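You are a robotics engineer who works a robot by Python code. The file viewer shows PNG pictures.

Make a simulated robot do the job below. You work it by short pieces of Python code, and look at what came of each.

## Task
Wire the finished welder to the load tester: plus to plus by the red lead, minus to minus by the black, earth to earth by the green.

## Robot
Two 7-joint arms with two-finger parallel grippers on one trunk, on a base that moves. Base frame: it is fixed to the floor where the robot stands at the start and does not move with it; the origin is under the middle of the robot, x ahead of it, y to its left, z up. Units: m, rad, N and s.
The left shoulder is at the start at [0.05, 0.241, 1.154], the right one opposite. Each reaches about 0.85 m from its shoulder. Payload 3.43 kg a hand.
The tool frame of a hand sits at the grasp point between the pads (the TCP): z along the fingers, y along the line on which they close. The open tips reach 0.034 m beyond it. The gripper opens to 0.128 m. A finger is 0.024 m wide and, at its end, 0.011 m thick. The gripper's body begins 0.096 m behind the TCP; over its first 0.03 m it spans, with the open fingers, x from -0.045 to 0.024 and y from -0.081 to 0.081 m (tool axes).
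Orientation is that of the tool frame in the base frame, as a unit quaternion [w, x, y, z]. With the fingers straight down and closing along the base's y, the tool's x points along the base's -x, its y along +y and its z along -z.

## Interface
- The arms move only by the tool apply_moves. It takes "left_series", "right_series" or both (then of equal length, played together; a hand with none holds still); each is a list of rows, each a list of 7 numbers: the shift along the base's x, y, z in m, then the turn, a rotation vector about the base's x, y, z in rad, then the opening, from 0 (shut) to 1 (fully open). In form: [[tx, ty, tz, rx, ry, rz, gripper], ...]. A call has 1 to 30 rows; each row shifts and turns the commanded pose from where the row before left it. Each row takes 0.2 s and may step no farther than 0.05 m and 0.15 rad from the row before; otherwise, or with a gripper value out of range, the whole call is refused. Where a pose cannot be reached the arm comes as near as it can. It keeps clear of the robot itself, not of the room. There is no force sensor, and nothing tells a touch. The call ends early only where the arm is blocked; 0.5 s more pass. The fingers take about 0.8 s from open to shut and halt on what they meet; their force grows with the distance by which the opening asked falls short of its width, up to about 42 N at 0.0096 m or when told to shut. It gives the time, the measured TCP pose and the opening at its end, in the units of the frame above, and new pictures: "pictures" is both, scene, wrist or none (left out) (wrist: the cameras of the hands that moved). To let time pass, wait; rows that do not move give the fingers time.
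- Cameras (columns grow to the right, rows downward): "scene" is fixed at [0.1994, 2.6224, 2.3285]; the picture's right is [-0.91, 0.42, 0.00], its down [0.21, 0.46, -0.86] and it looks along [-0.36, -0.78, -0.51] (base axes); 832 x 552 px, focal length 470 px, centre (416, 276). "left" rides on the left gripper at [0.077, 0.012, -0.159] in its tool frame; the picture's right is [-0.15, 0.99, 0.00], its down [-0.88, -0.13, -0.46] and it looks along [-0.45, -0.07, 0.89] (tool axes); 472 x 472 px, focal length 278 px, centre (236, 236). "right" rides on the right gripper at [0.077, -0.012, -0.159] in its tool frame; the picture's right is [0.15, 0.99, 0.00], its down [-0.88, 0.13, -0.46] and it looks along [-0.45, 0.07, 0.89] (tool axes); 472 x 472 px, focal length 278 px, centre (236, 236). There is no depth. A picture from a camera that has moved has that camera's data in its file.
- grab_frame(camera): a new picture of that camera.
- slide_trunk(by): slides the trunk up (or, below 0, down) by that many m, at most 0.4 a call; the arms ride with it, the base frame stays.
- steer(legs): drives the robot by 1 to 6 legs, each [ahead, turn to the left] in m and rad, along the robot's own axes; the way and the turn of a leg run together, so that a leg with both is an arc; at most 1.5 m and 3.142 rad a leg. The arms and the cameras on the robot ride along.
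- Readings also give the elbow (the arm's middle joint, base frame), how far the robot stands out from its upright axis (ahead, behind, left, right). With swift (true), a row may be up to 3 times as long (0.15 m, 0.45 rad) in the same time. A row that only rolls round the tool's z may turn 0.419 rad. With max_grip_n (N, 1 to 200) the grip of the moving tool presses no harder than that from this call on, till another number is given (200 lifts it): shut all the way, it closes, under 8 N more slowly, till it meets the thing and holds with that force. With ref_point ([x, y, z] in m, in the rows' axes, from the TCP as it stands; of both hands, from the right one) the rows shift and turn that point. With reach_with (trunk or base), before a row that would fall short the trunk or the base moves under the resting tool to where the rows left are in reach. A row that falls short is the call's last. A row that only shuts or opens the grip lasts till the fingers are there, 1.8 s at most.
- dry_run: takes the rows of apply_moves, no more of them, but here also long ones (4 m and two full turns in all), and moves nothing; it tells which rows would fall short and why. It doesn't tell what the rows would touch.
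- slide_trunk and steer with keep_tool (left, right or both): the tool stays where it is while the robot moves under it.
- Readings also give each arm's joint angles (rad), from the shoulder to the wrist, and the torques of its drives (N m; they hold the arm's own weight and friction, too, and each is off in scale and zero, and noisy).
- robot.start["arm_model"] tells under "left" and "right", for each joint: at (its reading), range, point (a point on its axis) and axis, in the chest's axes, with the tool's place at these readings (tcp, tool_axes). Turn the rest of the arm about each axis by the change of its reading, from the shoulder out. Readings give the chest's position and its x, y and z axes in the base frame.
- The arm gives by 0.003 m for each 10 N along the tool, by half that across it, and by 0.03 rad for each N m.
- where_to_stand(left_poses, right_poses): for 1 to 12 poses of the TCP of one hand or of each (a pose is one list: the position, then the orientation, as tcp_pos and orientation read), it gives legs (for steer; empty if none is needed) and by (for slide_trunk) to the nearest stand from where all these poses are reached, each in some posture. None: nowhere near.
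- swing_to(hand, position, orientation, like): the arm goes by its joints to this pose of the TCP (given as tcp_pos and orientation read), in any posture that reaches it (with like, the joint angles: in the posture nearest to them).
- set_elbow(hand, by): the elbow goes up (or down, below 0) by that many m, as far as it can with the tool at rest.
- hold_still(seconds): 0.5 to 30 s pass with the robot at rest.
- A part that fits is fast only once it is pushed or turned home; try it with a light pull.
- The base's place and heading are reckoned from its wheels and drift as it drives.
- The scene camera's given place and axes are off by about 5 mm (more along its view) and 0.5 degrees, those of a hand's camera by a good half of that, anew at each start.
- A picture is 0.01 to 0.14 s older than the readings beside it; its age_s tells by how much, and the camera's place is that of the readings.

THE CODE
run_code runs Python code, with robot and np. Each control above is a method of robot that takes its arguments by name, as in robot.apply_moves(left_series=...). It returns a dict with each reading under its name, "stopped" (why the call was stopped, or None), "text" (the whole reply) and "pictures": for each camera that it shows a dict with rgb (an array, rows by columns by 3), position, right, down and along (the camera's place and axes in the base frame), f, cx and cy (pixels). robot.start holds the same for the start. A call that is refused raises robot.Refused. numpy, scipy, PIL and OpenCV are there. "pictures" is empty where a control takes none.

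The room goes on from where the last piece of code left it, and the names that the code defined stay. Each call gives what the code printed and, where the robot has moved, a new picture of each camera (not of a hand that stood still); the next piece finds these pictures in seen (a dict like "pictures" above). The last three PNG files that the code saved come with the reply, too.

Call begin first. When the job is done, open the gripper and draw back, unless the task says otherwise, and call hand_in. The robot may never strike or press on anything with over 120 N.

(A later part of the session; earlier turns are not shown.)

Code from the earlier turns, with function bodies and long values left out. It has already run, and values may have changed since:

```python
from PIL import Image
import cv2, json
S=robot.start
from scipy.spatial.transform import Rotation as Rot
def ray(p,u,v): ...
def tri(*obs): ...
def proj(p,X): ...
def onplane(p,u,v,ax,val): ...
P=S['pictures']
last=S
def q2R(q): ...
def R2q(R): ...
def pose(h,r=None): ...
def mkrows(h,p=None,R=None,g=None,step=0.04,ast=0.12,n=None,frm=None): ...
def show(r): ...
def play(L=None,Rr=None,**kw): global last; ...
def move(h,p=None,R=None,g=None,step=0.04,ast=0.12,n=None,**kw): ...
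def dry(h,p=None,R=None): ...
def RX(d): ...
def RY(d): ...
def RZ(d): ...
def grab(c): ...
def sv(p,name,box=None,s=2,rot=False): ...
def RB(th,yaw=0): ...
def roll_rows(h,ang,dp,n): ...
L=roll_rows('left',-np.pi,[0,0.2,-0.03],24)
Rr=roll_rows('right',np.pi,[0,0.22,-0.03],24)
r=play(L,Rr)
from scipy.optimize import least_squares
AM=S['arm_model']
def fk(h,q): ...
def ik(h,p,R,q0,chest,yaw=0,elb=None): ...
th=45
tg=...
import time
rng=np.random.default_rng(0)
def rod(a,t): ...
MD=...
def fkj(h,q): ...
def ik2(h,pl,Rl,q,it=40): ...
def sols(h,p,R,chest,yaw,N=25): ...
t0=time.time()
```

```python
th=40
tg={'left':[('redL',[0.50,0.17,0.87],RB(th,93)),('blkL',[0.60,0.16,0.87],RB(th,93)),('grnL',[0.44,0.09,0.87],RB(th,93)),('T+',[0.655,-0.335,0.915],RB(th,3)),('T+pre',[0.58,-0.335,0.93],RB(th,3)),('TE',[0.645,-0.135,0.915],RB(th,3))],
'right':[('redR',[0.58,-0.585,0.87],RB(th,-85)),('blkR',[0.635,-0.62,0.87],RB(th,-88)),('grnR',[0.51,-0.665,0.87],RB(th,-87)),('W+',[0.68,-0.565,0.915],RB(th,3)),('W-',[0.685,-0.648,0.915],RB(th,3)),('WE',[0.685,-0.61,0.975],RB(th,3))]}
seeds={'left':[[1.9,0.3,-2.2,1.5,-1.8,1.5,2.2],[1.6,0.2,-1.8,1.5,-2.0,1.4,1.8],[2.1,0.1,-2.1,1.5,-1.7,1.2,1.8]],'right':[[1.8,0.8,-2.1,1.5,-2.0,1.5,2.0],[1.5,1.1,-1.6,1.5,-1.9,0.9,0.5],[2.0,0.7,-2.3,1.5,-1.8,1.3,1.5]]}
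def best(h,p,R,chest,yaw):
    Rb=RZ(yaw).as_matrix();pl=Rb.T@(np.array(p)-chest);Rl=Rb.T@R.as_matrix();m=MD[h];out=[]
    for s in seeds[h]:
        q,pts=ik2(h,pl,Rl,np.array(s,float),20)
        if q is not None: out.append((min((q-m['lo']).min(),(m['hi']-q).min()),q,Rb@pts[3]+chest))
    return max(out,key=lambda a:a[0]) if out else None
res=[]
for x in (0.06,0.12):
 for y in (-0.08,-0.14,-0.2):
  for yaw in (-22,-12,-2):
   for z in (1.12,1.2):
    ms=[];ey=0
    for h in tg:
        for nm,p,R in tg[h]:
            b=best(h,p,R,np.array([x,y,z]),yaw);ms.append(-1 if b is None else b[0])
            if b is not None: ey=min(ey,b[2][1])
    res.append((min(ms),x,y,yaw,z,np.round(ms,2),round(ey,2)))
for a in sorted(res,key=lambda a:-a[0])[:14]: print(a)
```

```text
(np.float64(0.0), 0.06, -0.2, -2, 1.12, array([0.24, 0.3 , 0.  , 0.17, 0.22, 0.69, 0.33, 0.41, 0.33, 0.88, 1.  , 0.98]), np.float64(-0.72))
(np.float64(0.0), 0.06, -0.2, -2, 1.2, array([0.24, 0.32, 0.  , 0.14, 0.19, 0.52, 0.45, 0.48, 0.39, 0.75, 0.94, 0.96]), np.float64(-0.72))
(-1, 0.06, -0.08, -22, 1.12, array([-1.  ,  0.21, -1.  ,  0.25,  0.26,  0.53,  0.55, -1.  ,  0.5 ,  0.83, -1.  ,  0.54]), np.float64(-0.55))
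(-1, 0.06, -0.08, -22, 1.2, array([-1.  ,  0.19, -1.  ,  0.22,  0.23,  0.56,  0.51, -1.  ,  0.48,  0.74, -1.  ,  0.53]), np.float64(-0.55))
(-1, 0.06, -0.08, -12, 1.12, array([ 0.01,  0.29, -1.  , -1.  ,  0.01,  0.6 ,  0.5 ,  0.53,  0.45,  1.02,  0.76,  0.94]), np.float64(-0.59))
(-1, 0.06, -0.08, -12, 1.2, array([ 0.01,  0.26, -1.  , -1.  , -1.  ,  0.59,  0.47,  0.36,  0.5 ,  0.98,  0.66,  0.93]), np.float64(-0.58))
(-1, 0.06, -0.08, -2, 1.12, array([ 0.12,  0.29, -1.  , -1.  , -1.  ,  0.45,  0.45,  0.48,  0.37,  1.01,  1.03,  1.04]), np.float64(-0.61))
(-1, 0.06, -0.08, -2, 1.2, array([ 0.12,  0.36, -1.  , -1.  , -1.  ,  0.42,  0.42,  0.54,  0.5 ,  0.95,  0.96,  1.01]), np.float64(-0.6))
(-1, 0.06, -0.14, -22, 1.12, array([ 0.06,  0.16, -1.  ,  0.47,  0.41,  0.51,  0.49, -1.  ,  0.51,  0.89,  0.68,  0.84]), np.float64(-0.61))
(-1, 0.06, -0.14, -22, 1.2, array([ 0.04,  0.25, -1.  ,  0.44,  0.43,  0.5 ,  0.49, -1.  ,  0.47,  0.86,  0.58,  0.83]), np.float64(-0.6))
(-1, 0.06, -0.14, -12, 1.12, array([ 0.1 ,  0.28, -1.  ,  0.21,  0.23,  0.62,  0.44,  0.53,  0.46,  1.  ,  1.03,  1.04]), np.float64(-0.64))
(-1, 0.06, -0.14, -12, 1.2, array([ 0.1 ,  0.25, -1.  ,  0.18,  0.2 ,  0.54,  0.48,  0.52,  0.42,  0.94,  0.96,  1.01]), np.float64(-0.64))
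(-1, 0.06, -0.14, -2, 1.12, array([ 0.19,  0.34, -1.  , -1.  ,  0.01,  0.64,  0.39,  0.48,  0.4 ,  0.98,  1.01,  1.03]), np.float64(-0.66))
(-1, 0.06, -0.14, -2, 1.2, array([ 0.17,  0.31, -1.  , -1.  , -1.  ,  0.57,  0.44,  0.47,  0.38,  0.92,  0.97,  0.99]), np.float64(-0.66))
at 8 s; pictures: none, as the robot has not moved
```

```python
pR=[0.50,-0.28,1.15]
Rb=RB(40,0)
q,pts=ik2('right',np.array(pR)-last['chest position'],Rb.as_matrix(),np.array([1.8,0.8,-1.8,2.0,-1.6,1.2,1.0]))
print(q,pts[3]+last['chest position'])
q0=np.array(last['right_joint angles'])
for s in np.linspace(0,1,6):
    x,R,pts,J=fkj('right',q0+(q-q0)*s);print(x+last['chest position'],pts[3]+last['chest position'],pts[5]+last['chest position'])
last=robot.swing_to(hand='right',position=pR,orientation=R2q(Rb),like=[float(a) for a in q]);show(last);print(last['stands out'])
```

```text
[ 2.214   1.1119 -1.6962  2.057  -1.6746  1.428   0.9539] [ 0.1756 -0.5105  1.2443]
[ 0.4801 -0.2809  1.1191] [ 0.1107 -0.4571  1.3684] [ 0.3459 -0.2781  1.3132]
[ 0.4518 -0.4096  1.147 ] [ 0.0249 -0.5091  1.3088] [ 0.3011 -0.3915  1.3277]
[ 0.4394 -0.4409  1.1184] [ 0.0089 -0.5414  1.2222] [ 0.2845 -0.4465  1.2963]
[ 0.4626 -0.3919  1.0964] [ 0.0584 -0.5517  1.1646] [ 0.3116 -0.4314  1.2734]
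[ 0.4884 -0.3179  1.1092] [ 0.132  -0.5404  1.1727] [ 0.3445 -0.3633  1.2907]
[ 0.4999 -0.28    1.1499] [ 0.1756 -0.5105  1.2443] [ 0.3483 -0.28    1.3308]
left [0.4784 0.0988 1.1208] z [ 0.572  0.001 -0.82 ] x [ 0.82  -0.003  0.572] op 0.1278 J [2.339, 0.536, -1.876, 1.997, -1.536, 1.314, 1.431] elb [0.2541, 0.3804, 1.3427]
right [ 0.5013 -0.2802  1.15  ] z [ 0.644  0.    -0.765] x [0.765 0.    0.644] op 0.1282 J [2.183, 1.117, -1.669, 2.063, -1.689, 1.435, 0.956] elb [0.1773, -0.5112, 1.2409]
stopped None t 12.9 base [0.0013, 0.0014, -0.0] chest [-0.0007, 0.0011, 1.1556]
[0.531, 0.28, 0.447, 0.574]
at 13 s; pictures: scene, right
```

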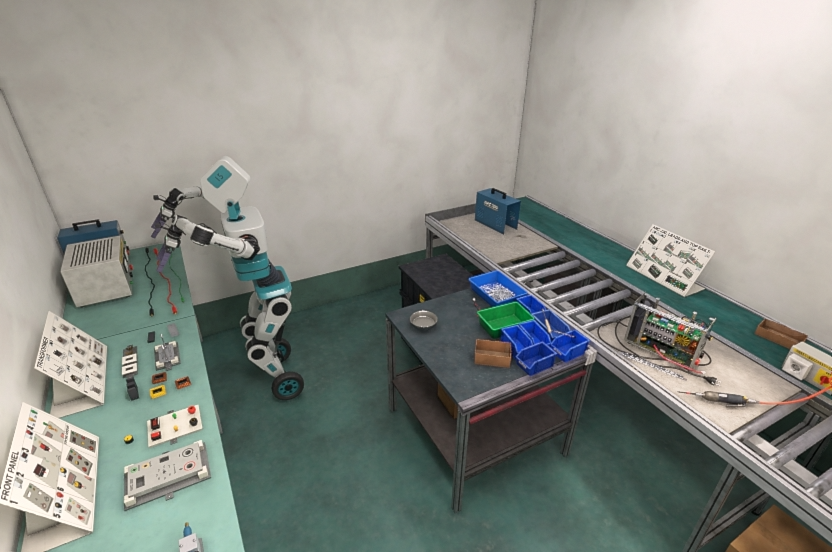

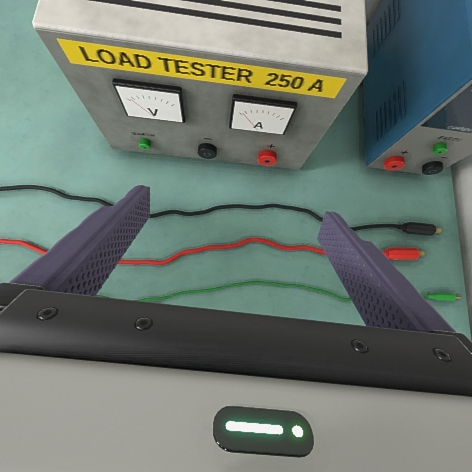

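```python
print(onplane(P['right'],150,135,2,0),onplane(P['right'],147,10,2,0),onplane(P['left'],100,153,2,0),onplane(P['left'],45,40,2,0))
L=mkrows('left',[0.50,0.24,1.15],RB(40,0),n=8)
Rr=mkrows('right',[0.55,-0.10,1.15],RB(40,10),n=8)
r=play(L,Rr);show(r);print(r['stands out'])
```

```text
[ 0.4388 -0.7508  0.    ] [-0.057  -0.7675  0.    ] [ 0.4554 -0.709   0.    ] [-0.0165 -0.7679  0.    ]
left [0.5003 0.2381 1.151 ] z [ 0.643 -0.002 -0.766] x [0.766 0.001 0.643] op 0.1278 J [2.402, 0.972, -1.929, 2.065, -1.621, 1.316, 1.084] elb [0.1796, 0.4864, 1.2877]
right [ 0.5486 -0.0991  1.1511] z [ 0.637  0.111 -0.763] x [0.752 0.129 0.647] op 0.1282 J [2.115, 0.597, -1.669, 1.813, -1.698, 1.321, 1.094] elb [0.2813, -0.3992, 1.2932]
stopped None t 15.0 base [0.0013, 0.0014, -0.0] chest [-0.0, -0.0002, 1.155]
[0.592, 0.28, 0.554, 0.459]
at 15 s; pictures: scene, right, left
```

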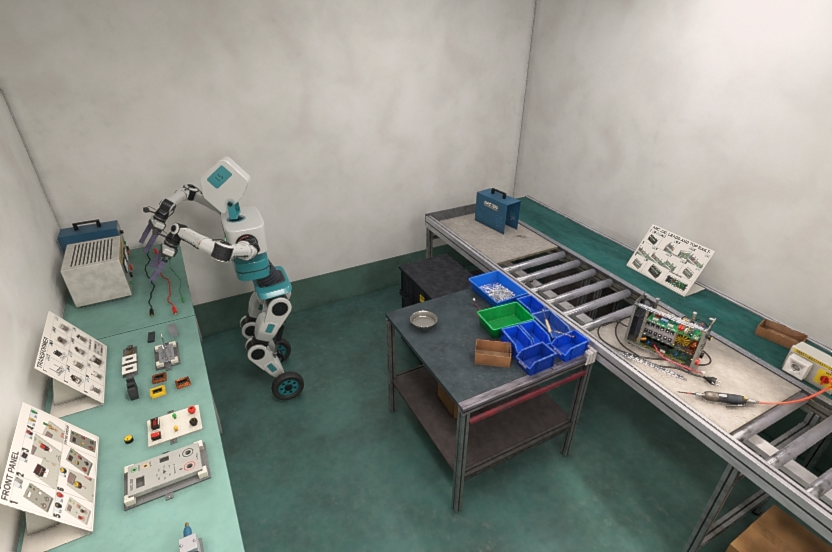

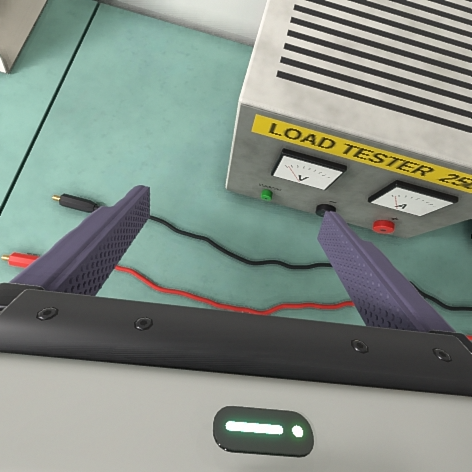

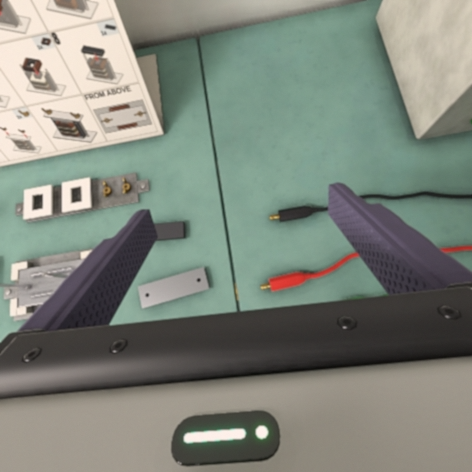

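```python
sc=P['scene']
print('cart legs',onplane(sc,392,411,2,0),onplane(sc,457,512,2,0),'box',onplane(sc,402,300,2,0.05))
if onplane(sc,392,411,2,0)[0]<-0.62 or onplane(sc,392,411,2,0)[1]>0.35:
    last=robot.steer(legs=[[0,0.35],[-0.25,0],[0,-0.555]]);show(last)
```

```text
cart legs [-0.5922  0.5483  0.    ] [-0.633   1.3464  0.    ] box [-1.1504 -0.5695  0.05  ]
left [0.3086 0.0464 1.15  ] z [ 0.627 -0.136 -0.767] x [ 0.751 -0.158  0.641] op 0.1278 J [2.398, 0.972, -1.923, 2.059, -1.62, 1.318, 1.08] elb [0.0482, 0.3522, 1.2917]
right [ 0.2849 -0.2943  1.1498] z [ 0.642 -0.023 -0.766] x [ 0.766 -0.028  0.643] op 0.1282 J [2.114, 0.597, -1.667, 1.812, -1.695, 1.325, 1.093] elb [-0.0419, -0.5293, 1.2927]
stopped None t 19.7 base [-0.2302, -0.0853, -0.209] chest [-0.2335, -0.0845, 1.1554]
at 20 s; pictures: scene, right, left
```

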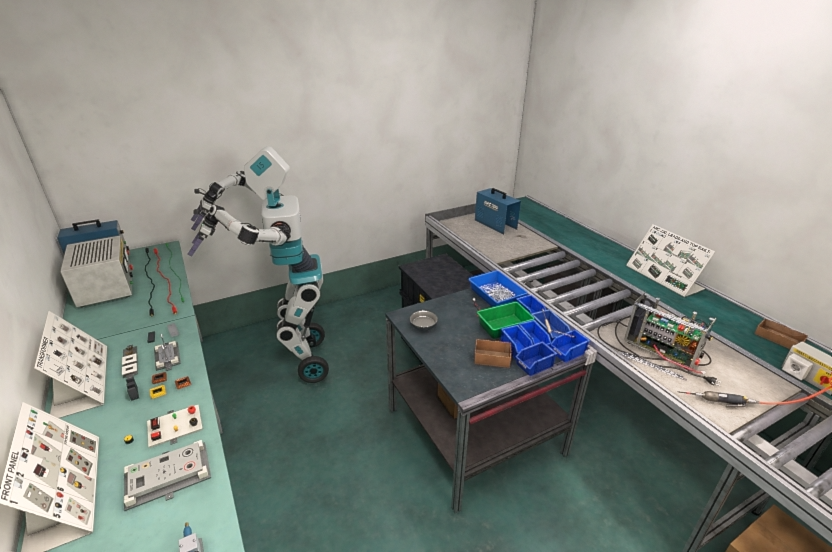

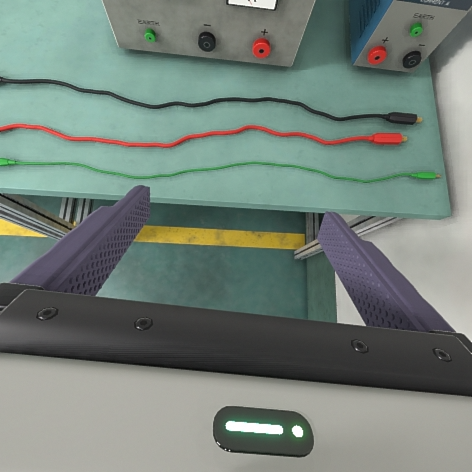

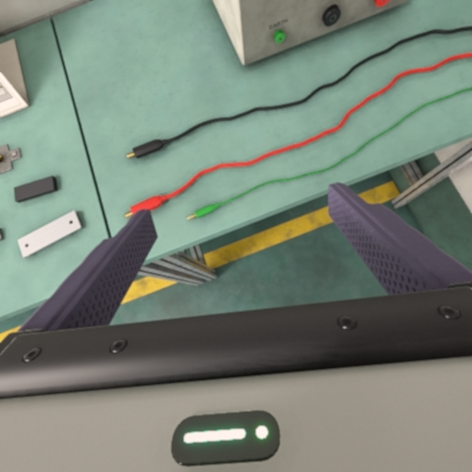

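```python
last=robot.steer(legs=[[0.29,0]]);show(last);print(last['stands out'])
```

```text
left [ 0.5889 -0.0132  1.1506] z [ 0.627 -0.134 -0.768] x [ 0.751 -0.159  0.641] op 0.1278 J [2.398, 0.97, -1.923, 2.059, -1.62, 1.318, 1.08] elb [0.328, 0.2947, 1.2907]
right [ 0.5669 -0.3551  1.1496] z [ 0.642 -0.022 -0.766] x [ 0.766 -0.026  0.643] op 0.1282 J [2.114, 0.595, -1.665, 1.812, -1.695, 1.325, 1.093] elb [0.2429, -0.5928, 1.2919]
stopped None t 21.8 base [0.0511, -0.1433, -0.209] chest [0.05, -0.1442, 1.1551]
[0.591, 0.28, 0.554, 0.459]
at 22 s; pictures: scene, right, left
```

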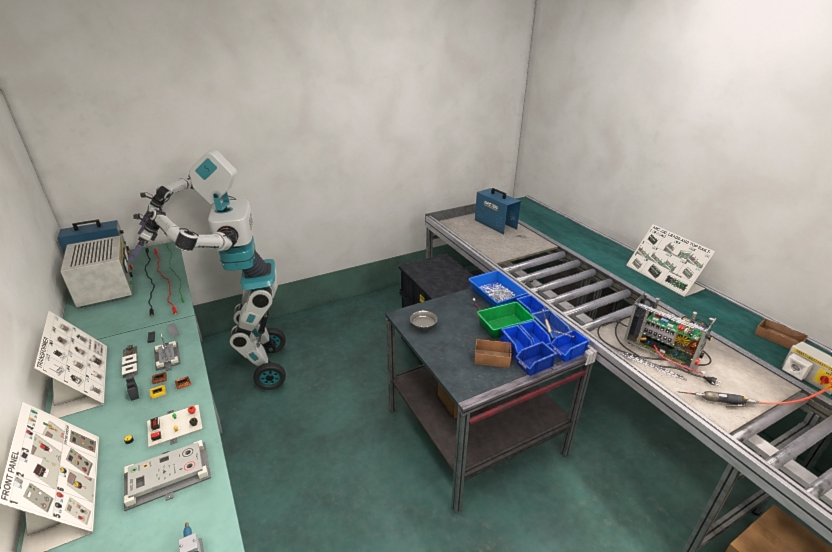

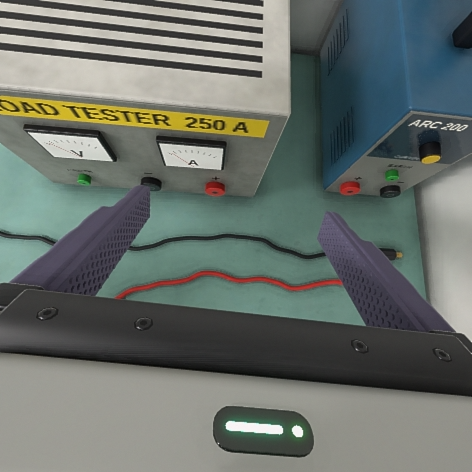

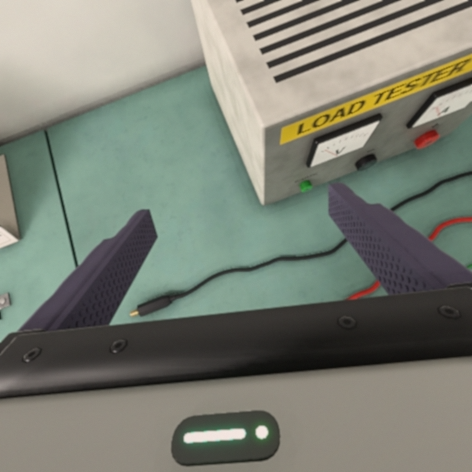

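```python
views=[]
def snap(h,tag=''):
    r=robot.grab_frame(camera=h);p=r['pictures'][h]
    global last
    if h+'_tcp_pos' in r: last=r
    p['tcp'],p['R']=pose(h);p['hand']=h;p['tag']=tag
    return p
r=robot.grab_frame(camera='right');print(r.keys())
def goto(h,p,R,g=None,**kw):
    r=move(h,p,R,g,**kw)
    el=r['right_elbow']
    if el[1]<-0.655: print('ELBOW NEAR WALL',el)
    return r
move('left',[0.52,0.05,1.10],RB(45,-5))
for p,R in [([0.58,-0.33,0.96],RB(55,3)),([0.58,-0.26,0.96],RB(62,20)),([0.60,-0.42,0.96],RB(62,-10))]:
    r=goto('right',p,R);show(r)
    if r['stopped'] or r['right_elbow'][1]<-0.655: break
    views.append(snap('right'))
def sheet(ps,name,cols=3,s=1):
    rows=(len(ps)+cols-1)//cols;W=Image.new('RGB',(472*cols,472*rows))
    for i,p in enumerate(ps): W.paste(Image.fromarray(p['rgb']),(472*(i%cols),472*(i//cols)))
    W.save(name)
sheet(views,'a.png')
```

```text
dict_keys(['stopped', 'text', 'taken', 'pictures'])
left [0.5217 0.0498 1.0998] z [ 0.702 -0.066 -0.709] x [ 0.706 -0.066  0.705] op 0.1278 J [2.429, 1.293, -1.957, 2.485, -1.836, 1.442, 1.299] elb [0.2819, 0.3559, 1.227]
right [ 0.5776 -0.3304  0.9604] z [ 0.816  0.044 -0.577] x [0.576 0.029 0.817] op 0.1282 J [1.691, 0.623, -1.908, 2.075, -2.632, 1.094, 1.59] elb [0.2701, -0.6071, 1.1794]
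stopped None t 24.4 base [0.0522, -0.1468, -0.208] chest [0.0501, -0.1447, 1.155]
left [0.5218 0.0499 1.1003] z [ 0.702 -0.066 -0.709] x [ 0.706 -0.066  0.705] op 0.1278 J [2.424, 1.297, -1.962, 2.491, -1.848, 1.438, 1.302] elb [0.2809, 0.3545, 1.2286]
right [ 0.5813 -0.2606  0.9611] z [ 0.831  0.302 -0.466] x [0.436 0.165 0.885] op 0.1282 J [1.562, 0.597, -1.868, 2.047, -2.875, 0.873, 1.51] elb [0.2784, -0.5994, 1.1518]
stopped None t 25.6 base [0.0522, -0.1468, -0.208] chest [0.0514, -0.1443, 1.1589]
left [0.522  0.0498 1.1002] z [ 0.702 -0.066 -0.709] x [ 0.706 -0.066  0.705] op 0.1278 J [2.468, 1.288, -1.997, 2.484, -1.833, 1.431, 1.3] elb [0.2778, 0.3523, 1.2349]
right [ 0.5989 -0.4199  0.9594] z [ 0.87  -0.155 -0.467] x [ 0.46  -0.083  0.884] op 0.1282 J [1.635, 0.728, -1.941, 2.035, -2.84, 1.176, 1.731] elb [0.2486, -0.629, 1.1631]
stopped None t 27.8 base [0.0522, -0.1468, -0.208] chest [0.0508, -0.1441, 1.1559]
at 28 s; pictures: scene, right, left, a.png
```

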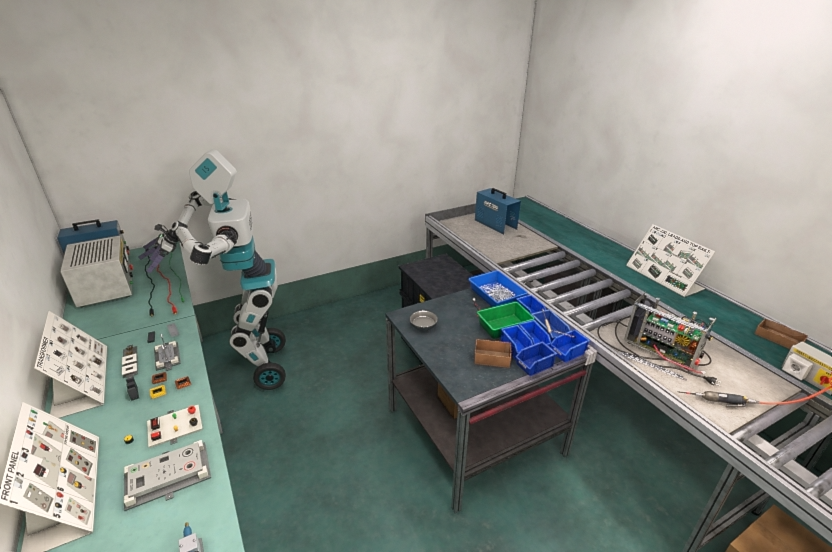

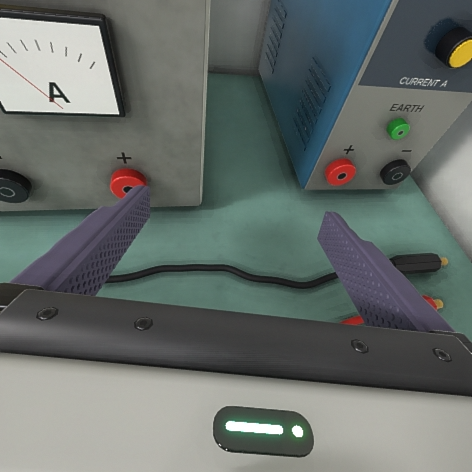

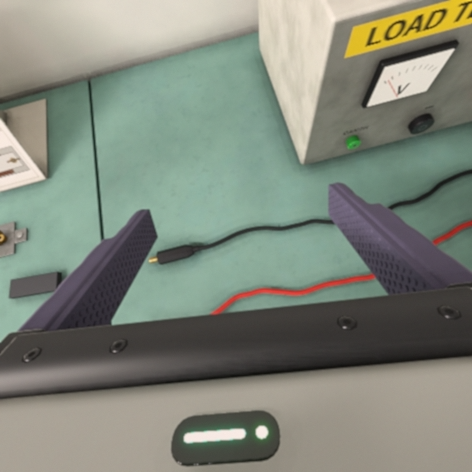

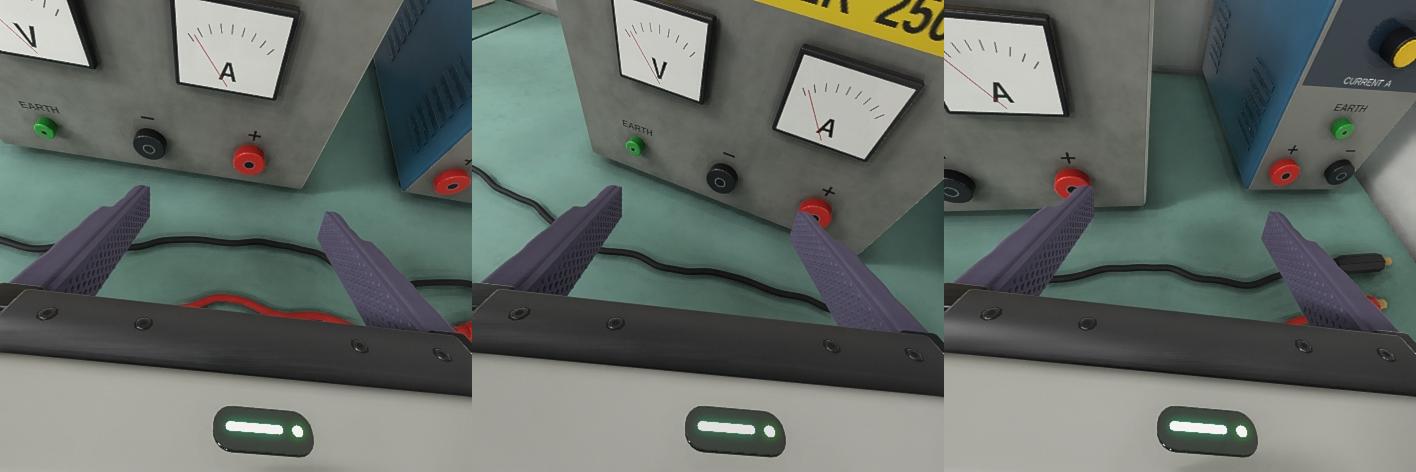

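```python
for p,R in [([0.62,-0.50,0.96],RB(60,-25)),([0.64,-0.57,0.97],RB(55,-10)),([0.65,-0.59,0.97],RB(45,0)),([0.60,-0.52,1.0],RX(-20)*RB(50,-15))]:
    r=goto('right',p,R);show(r)
    if r['stopped'] or r['right_elbow'][1]<-0.66: break
    views.append(snap('right'))
print(r['stands out'])
sheet(views[3:],'a.png',2)
```

```text
left [0.5221 0.0499 1.1003] z [ 0.702 -0.066 -0.709] x [ 0.706 -0.066  0.705] op 0.1278 J [2.475, 1.285, -1.99, 2.478, -1.82, 1.435, 1.295] elb [0.2786, 0.3519, 1.2297]
right [ 0.6213 -0.4988  0.9598] z [ 0.783 -0.367 -0.502] x [ 0.454 -0.215  0.865] op 0.1282 J [1.656, 0.735, -1.918, 1.874, -2.7, 1.248, 1.735] elb [0.2465, -0.6315, 1.1645]
stopped None t 28.9 base [0.0522, -0.1468, -0.208] chest [0.0517, -0.1433, 1.1528]
ELBOW NEAR WALL [0.1877, -0.6687, 1.1863]
left [0.5219 0.0499 1.1001] z [ 0.702 -0.066 -0.709] x [ 0.706 -0.066  0.705] op 0.1278 J [2.466, 1.29, -1.997, 2.484, -1.833, 1.431, 1.3] elb [0.2781, 0.3507, 1.2327]
right [ 0.6384 -0.5692  0.9698] z [ 0.809 -0.135 -0.572] x [ 0.564 -0.096  0.82 ] op 0.1282 J [1.758, 0.955, -1.977, 1.721, -2.433, 0.709, 1.243] elb [0.1877, -0.6687, 1.1863]
stopped None t 29.9 base [0.0522, -0.1468, -0.208] chest [0.0497, -0.1438, 1.1562]
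[0.701, 0.28, 0.596, 0.554]
at 30 s; pictures: scene, right, a.png
```

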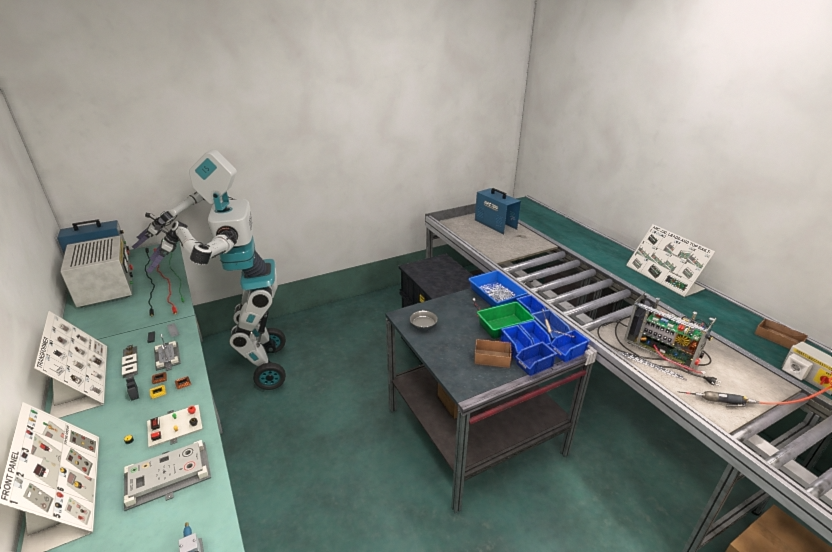

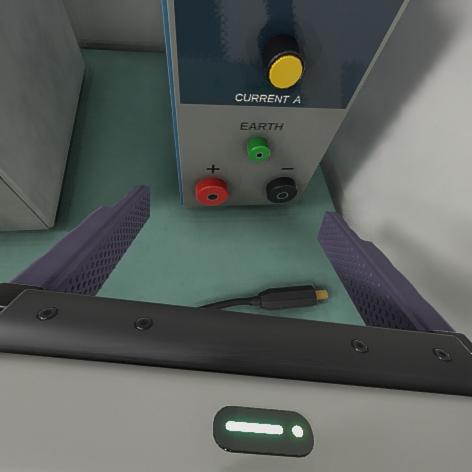

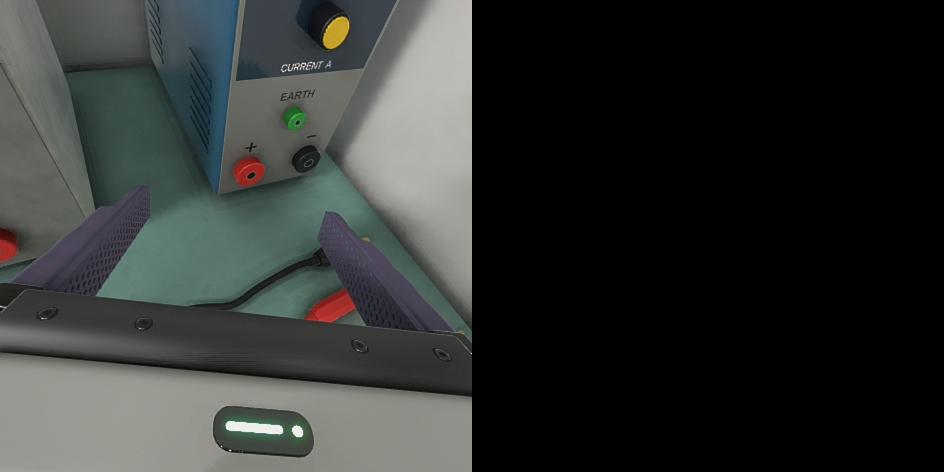

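```python
views.append(snap('right'))
last=robot.set_elbow(hand='right',by=0.07);show(last);print(last['stands out'])
for p,R in [([0.66,-0.58,0.96],RB(45,0)),([0.60,-0.52,1.0],RX(-20)*RB(50,-15))]:
    r=goto('right',p,R);show(r)
    views.append(snap('right'))
    if r['stopped'] or r['right_elbow'][1]<-0.66: break
sheet(views[4:],'a.png',3)
```

```text
left [0.522  0.0496 1.1004] z [ 0.702 -0.066 -0.709] x [ 0.706 -0.066  0.705] op 0.1278 J [2.47, 1.288, -1.995, 2.482, -1.831, 1.431, 1.3] elb [0.2813, 0.3534, 1.2333]
right [ 0.6396 -0.571   0.9705] z [ 0.808 -0.134 -0.574] x [ 0.566 -0.097  0.819] op 0.1282 J [2.082, 0.789, -2.464, 1.717, -2.503, 0.539, 1.611] elb [0.2113, -0.6395, 1.2531]
stopped None t 31.1 base [0.0522, -0.1468, -0.208] chest [0.0502, -0.1428, 1.1553]
[0.702, 0.28, 0.596, 0.527]
left [0.5219 0.0497 1.1001] z [ 0.702 -0.066 -0.709] x [ 0.706 -0.066  0.705] op 0.1278 J [2.466, 1.288, -1.997, 2.484, -1.834, 1.431, 1.3] elb [0.2797, 0.3515, 1.2303]
right [ 0.6615 -0.5787  0.9598] z [ 0.709 -0.008 -0.705] x [ 0.705 -0.003  0.709] op 0.1282 J [2.082, 0.693, -2.525, 1.457, -1.583, 0.335, 0.674] elb [0.2269, -0.6218, 1.2637]
stopped None t 32.2 base [0.0522, -0.1468, -0.208] chest [0.0505, -0.1442, 1.1564]
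left [0.5221 0.0499 1.0998] z [ 0.702 -0.066 -0.709] x [ 0.706 -0.066  0.705] op 0.1278 J [2.468, 1.288, -1.995, 2.484, -1.829, 1.431, 1.3] elb [0.2799, 0.354, 1.2309]
right [ 0.5988 -0.5201  1.0003] z [ 0.738 -0.407 -0.538] x [0.623 0.107 0.775] op 0.1282 J [2.054, 0.684, -2.271, 1.946, -2.454, 1.164, 1.482] elb [0.2335, -0.6179, 1.2603]
stopped None t 33.5 base [0.0522, -0.1468, -0.208] chest [0.0504, -0.1438, 1.1549]
at 34 s; pictures: scene, right, a.png
```

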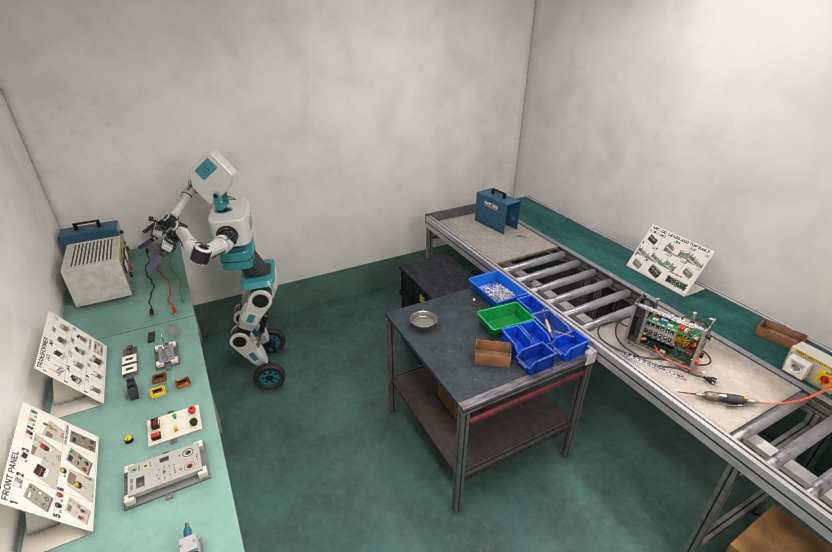

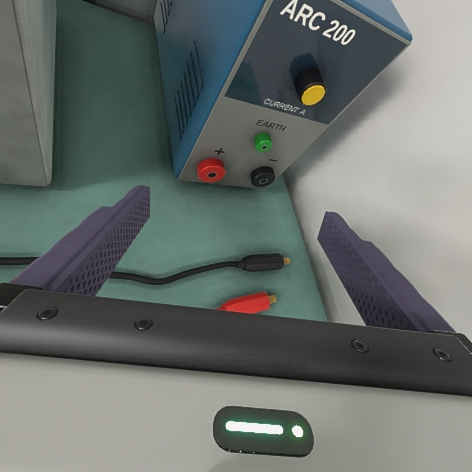

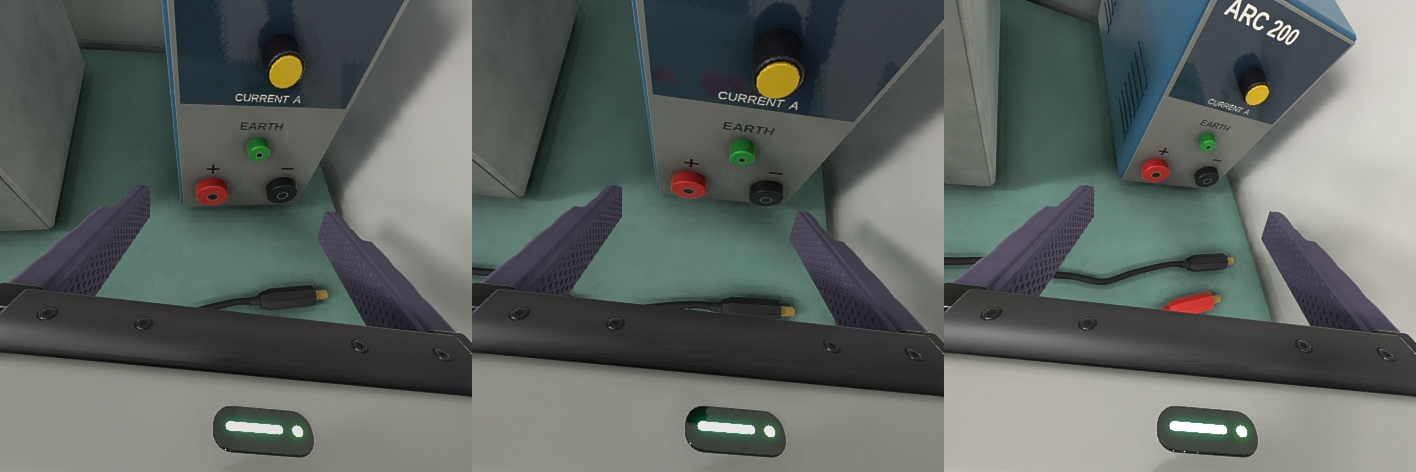

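```python
r=goto('right',[0.56,-0.58,1.0],RB(40,-45));views.append(snap('right'))
r=goto('right',[0.57,-0.60,0.97],RB(40,-85));show(r);views.append(snap('right'))
n0=len(views)
for p,R in [([0.56,-0.05,0.97],RB(55,-20)),([0.60,-0.14,0.95],RB(50,0)),([0.60,-0.20,0.96],RX(15)*RB(60,-25)),([0.58,-0.24,0.97],RB(55,-45))]:
    r=goto('left',p,R);show(r)
    views.append(snap('left'))
    if r['stopped']: break
sheet(views[n0-2:],'a.png',3)
```

```text
left [0.522  0.0498 1.1002] z [ 0.702 -0.066 -0.709] x [ 0.706 -0.066  0.705] op 0.1278 J [2.473, 1.286, -1.991, 2.478, -1.822, 1.435, 1.297] elb [0.279, 0.3531, 1.231]
right [ 0.5684 -0.6003  0.9713] z [ 0.056 -0.639 -0.767] x [ 0.073 -0.764  0.641] op 0.1282 J [1.85, 0.487, -2.054, 1.302, -1.861, 1.627, 2.049] elb [0.2878, -0.5716, 1.2227]
stopped None t 37.2 base [0.0522, -0.1468, -0.208] chest [0.0507, -0.1444, 1.1518]
left [0.5306 0.0284 1.0754] z [ 0.722 -0.101 -0.684] x [ 0.678 -0.093  0.729] op 0.1278 J [2.375, 1.25, -2.033, 2.506, -1.976, 1.347, 1.361] elb [0.294, 0.3464, 1.2291]
right [ 0.5682 -0.6002  0.9715] z [ 0.056 -0.639 -0.767] x [ 0.073 -0.764  0.641] op 0.1282 J [1.852, 0.487, -2.054, 1.302, -1.861, 1.627, 2.049] elb [0.2878, -0.5716, 1.2227]
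stopped None t 38.0 base [0.0522, -0.1468, -0.208] chest [0.0505, -0.1442, 1.1518]
left [ 0.6005 -0.1394  0.9474] z [ 0.767 -0.003 -0.642] x [0.642 0.004 0.767] op 0.1278 J [1.864, 0.414, -2.079, 2.042, -2.365, 1.403, 2.039] elb [0.4474, 0.132, 1.2323]
right [ 0.5684 -0.6001  0.9713] z [ 0.056 -0.641 -0.765] x [ 0.071 -0.762  0.644] op 0.1282 J [1.845, 0.485, -2.056, 1.302, -1.864, 1.621, 2.054] elb [0.294, -0.5743, 1.2242]
stopped None t 39.6 base [0.0522, -0.1468, -0.208] chest [0.0498, -0.1439, 1.1563]
left [ 0.5998 -0.2014  0.9606] z [ 0.784 -0.225 -0.579] x [ 0.451 -0.435  0.78 ] op 0.1278 J [1.941, 0.339, -2.155, 2.033, -2.491, 1.196, 1.695] elb [0.4428, 0.1076, 1.2519]
right [ 0.5685 -0.6003  0.9713] z [ 0.057 -0.642 -0.764] x [ 0.071 -0.761  0.645] op 0.1282 J [1.848, 0.485, -2.056, 1.302, -1.862, 1.623, 2.053] elb [0.294, -0.573, 1.222]
stopped None t 41.0 base [0.0522, -0.1468, -0.208] chest [0.0502, -0.1441, 1.1547]
left [ 0.5805 -0.2379  0.9697] z [ 0.579 -0.58  -0.573] x [ 0.409 -0.401  0.819] op 0.1278 J [1.89, 0.548, -2.103, 2.053, -2.615, 0.735, 1.578] elb [0.4384, 0.1721, 1.2294]
right [ 0.5684 -0.6003  0.9711] z [ 0.056 -0.641 -0.765] x [ 0.071 -0.762  0.644] op 0.1282 J [1.847, 0.485, -2.056, 1.302, -1.862, 1.623, 2.053] elb [0.294, -0.573, 1.222]
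stopped None t 42.7 base [0.0522, -0.1468, -0.208] chest [0.0503, -0.1441, 1.155]
at 43 s; pictures: scene, right, left, a.png
```

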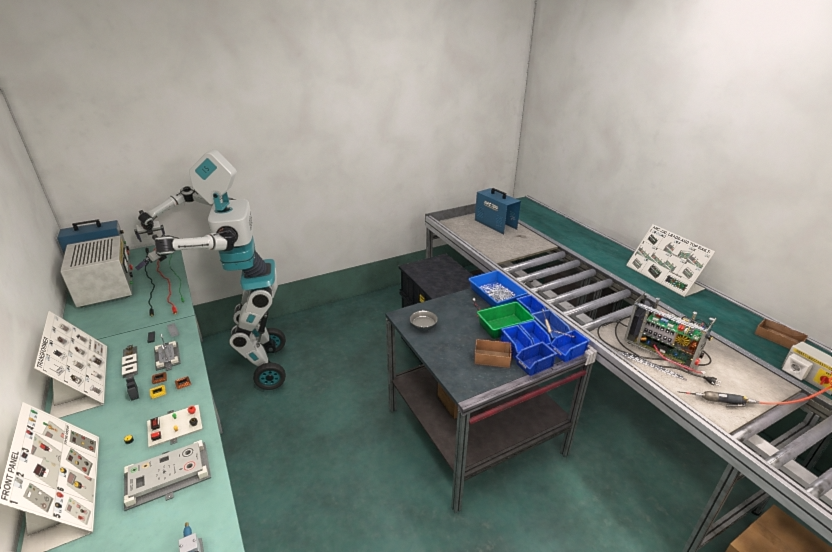

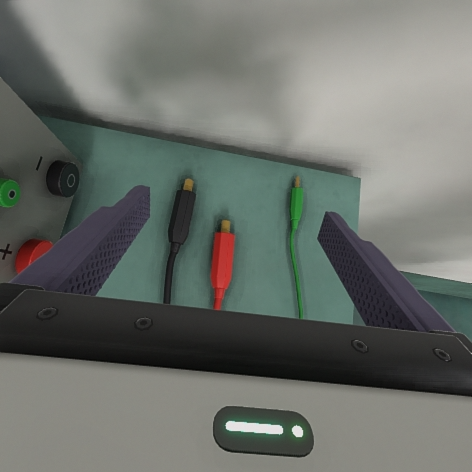

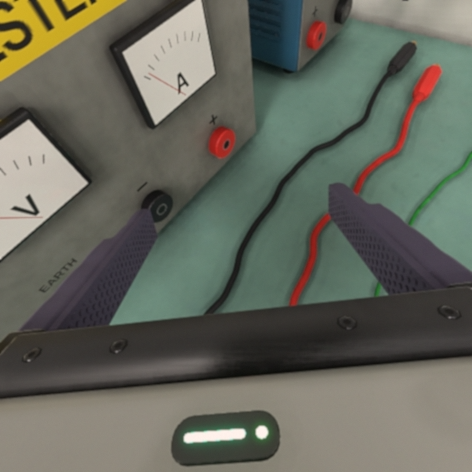

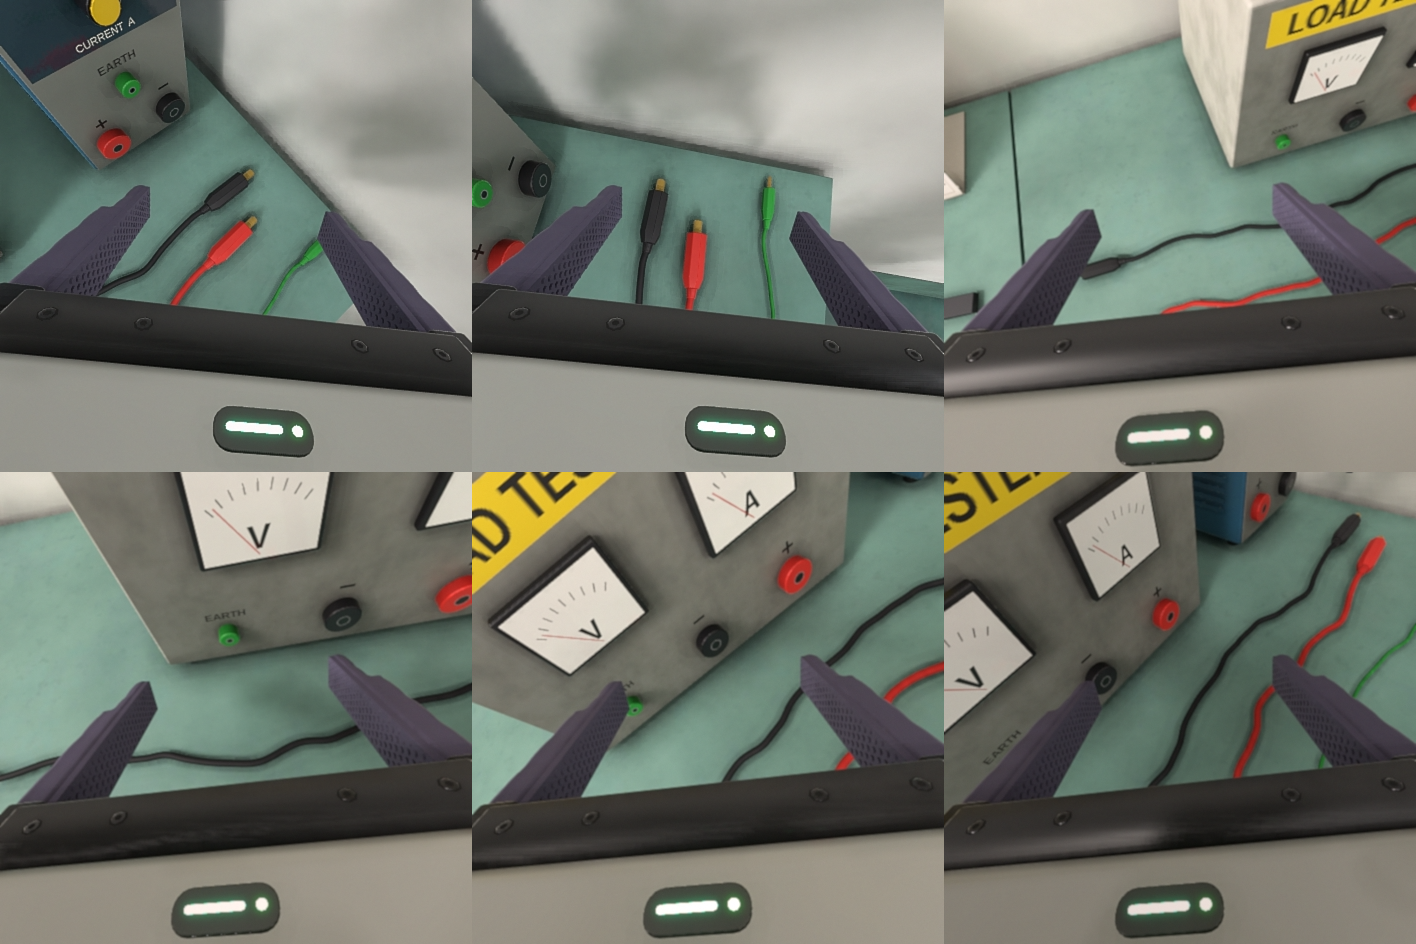

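```python
V=views
SK={}
SK['T+']=tri((V[0],249,165),(V[11],797-472,577-472),(V[12],226,144),(V[2],127,186))
SK['T-']=tri((V[0],149,147),(V[1],249,181),(V[10],342,620-472),(V[12],161,208))
SK['TE']=tri((V[0],45,131),(V[1],162,149),(V[10],229,640-472))
SK['W+']=tri((V[3],251,175),(V[4],212,197),(V[6],212,174),(V[7],118,148))
SK['W-']=tri((V[3],309,162),(V[4],282,195),(V[6],263,181),(V[7],174,112),(V[8],71,180))
SK['WE']=tri((V[3],297,123),(V[4],259,155),(V[6],265,146),(V[7],132,90),(V[8],12,194))
for k in SK: print(k,SK[k])
SK={k:v[0] for k,v in SK.items()}
yaw=np.radians(3);EX=np.array([np.cos(yaw),np.sin(yaw),0]);EY=np.array([-np.sin(yaw),np.cos(yaw),0]);EZ=np.array([0,0,1.])
def projN(p,X):
    d=np.asarray(X)-np.array(p['position']);z=d@np.array(p['along'])
    return np.stack([p['cx']+p['f']*(d@np.array(p['right']))/z,p['cy']+p['f']*(d@np.array(p['down']))/z],-1)
OFF=0.5  # pixel index = coordinate - OFF
def rect(p,C,e1,e2,h1=0.025,h2=None,res=0.00025):
    h2=h2 or h1
    a=np.arange(-round(h1/res),round(h1/res)+1)*res;b=np.arange(-round(h2/res),round(h2/res)+1)*res
    X=C+a[None,:,None]*e1+b[:,None,None]*e2
    uv=(projN(p,X)-OFF).astype(np.float32)
    return cv2.remap(p['rgb'],uv[...,0],uv[...,1],cv2.INTER_CUBIC)
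tiles=[];keys=[]
for i,p in enumerate(V):
    for k,C in SK.items():
        uv=proj(p,C)
        if 8<uv[0]<464 and 8<uv[1]<290 and (C-p['position'])@np.array(p['along'])>0:
            t=rect(p,C,-EY,-EZ,0.022).copy();cv2.putText(t,f'{i}{k}',(2,14),0,0.5,(255,255,0),1);tiles.append(t);keys.append((i,k))
def tile(ts,name,cols=8):
    h,w=ts[0].shape[:2];rows=(len(ts)+cols-1)//cols;W=np.zeros((rows*h,cols*w,3),np.uint8)
    for i,t in enumerate(ts): W[(i//cols)*h:(i//cols+1)*h,(i%cols)*w:(i%cols+1)*w]=t
    Image.fromarray(W).save(name)
tile(tiles,'a.png')
```

```text
T+ (array([ 0.6864, -0.3355,  0.9072]), array([0.0015, 0.0018, 0.0011, 0.002 ]))
T- (array([ 0.6858, -0.2368,  0.9055]), array([0.0008, 0.0004, 0.0001, 0.0005]))
TE (array([ 0.6827, -0.1366,  0.9033]), array([0.0006, 0.0001, 0.0006]))
W+ (array([ 0.7153, -0.561 ,  0.9016]), array([0.0008, 0.0015, 0.0007, 0.0007]))
W- (array([ 0.7163, -0.6312,  0.9029]), array([0.001 , 0.0013, 0.0007, 0.0001, 0.0008]))
WE (array([ 0.715 , -0.5959,  0.9599]), array([0.0012, 0.0017, 0.0014, 0.0003, 0.0011]))
at 43 s; pictures: a.png
```

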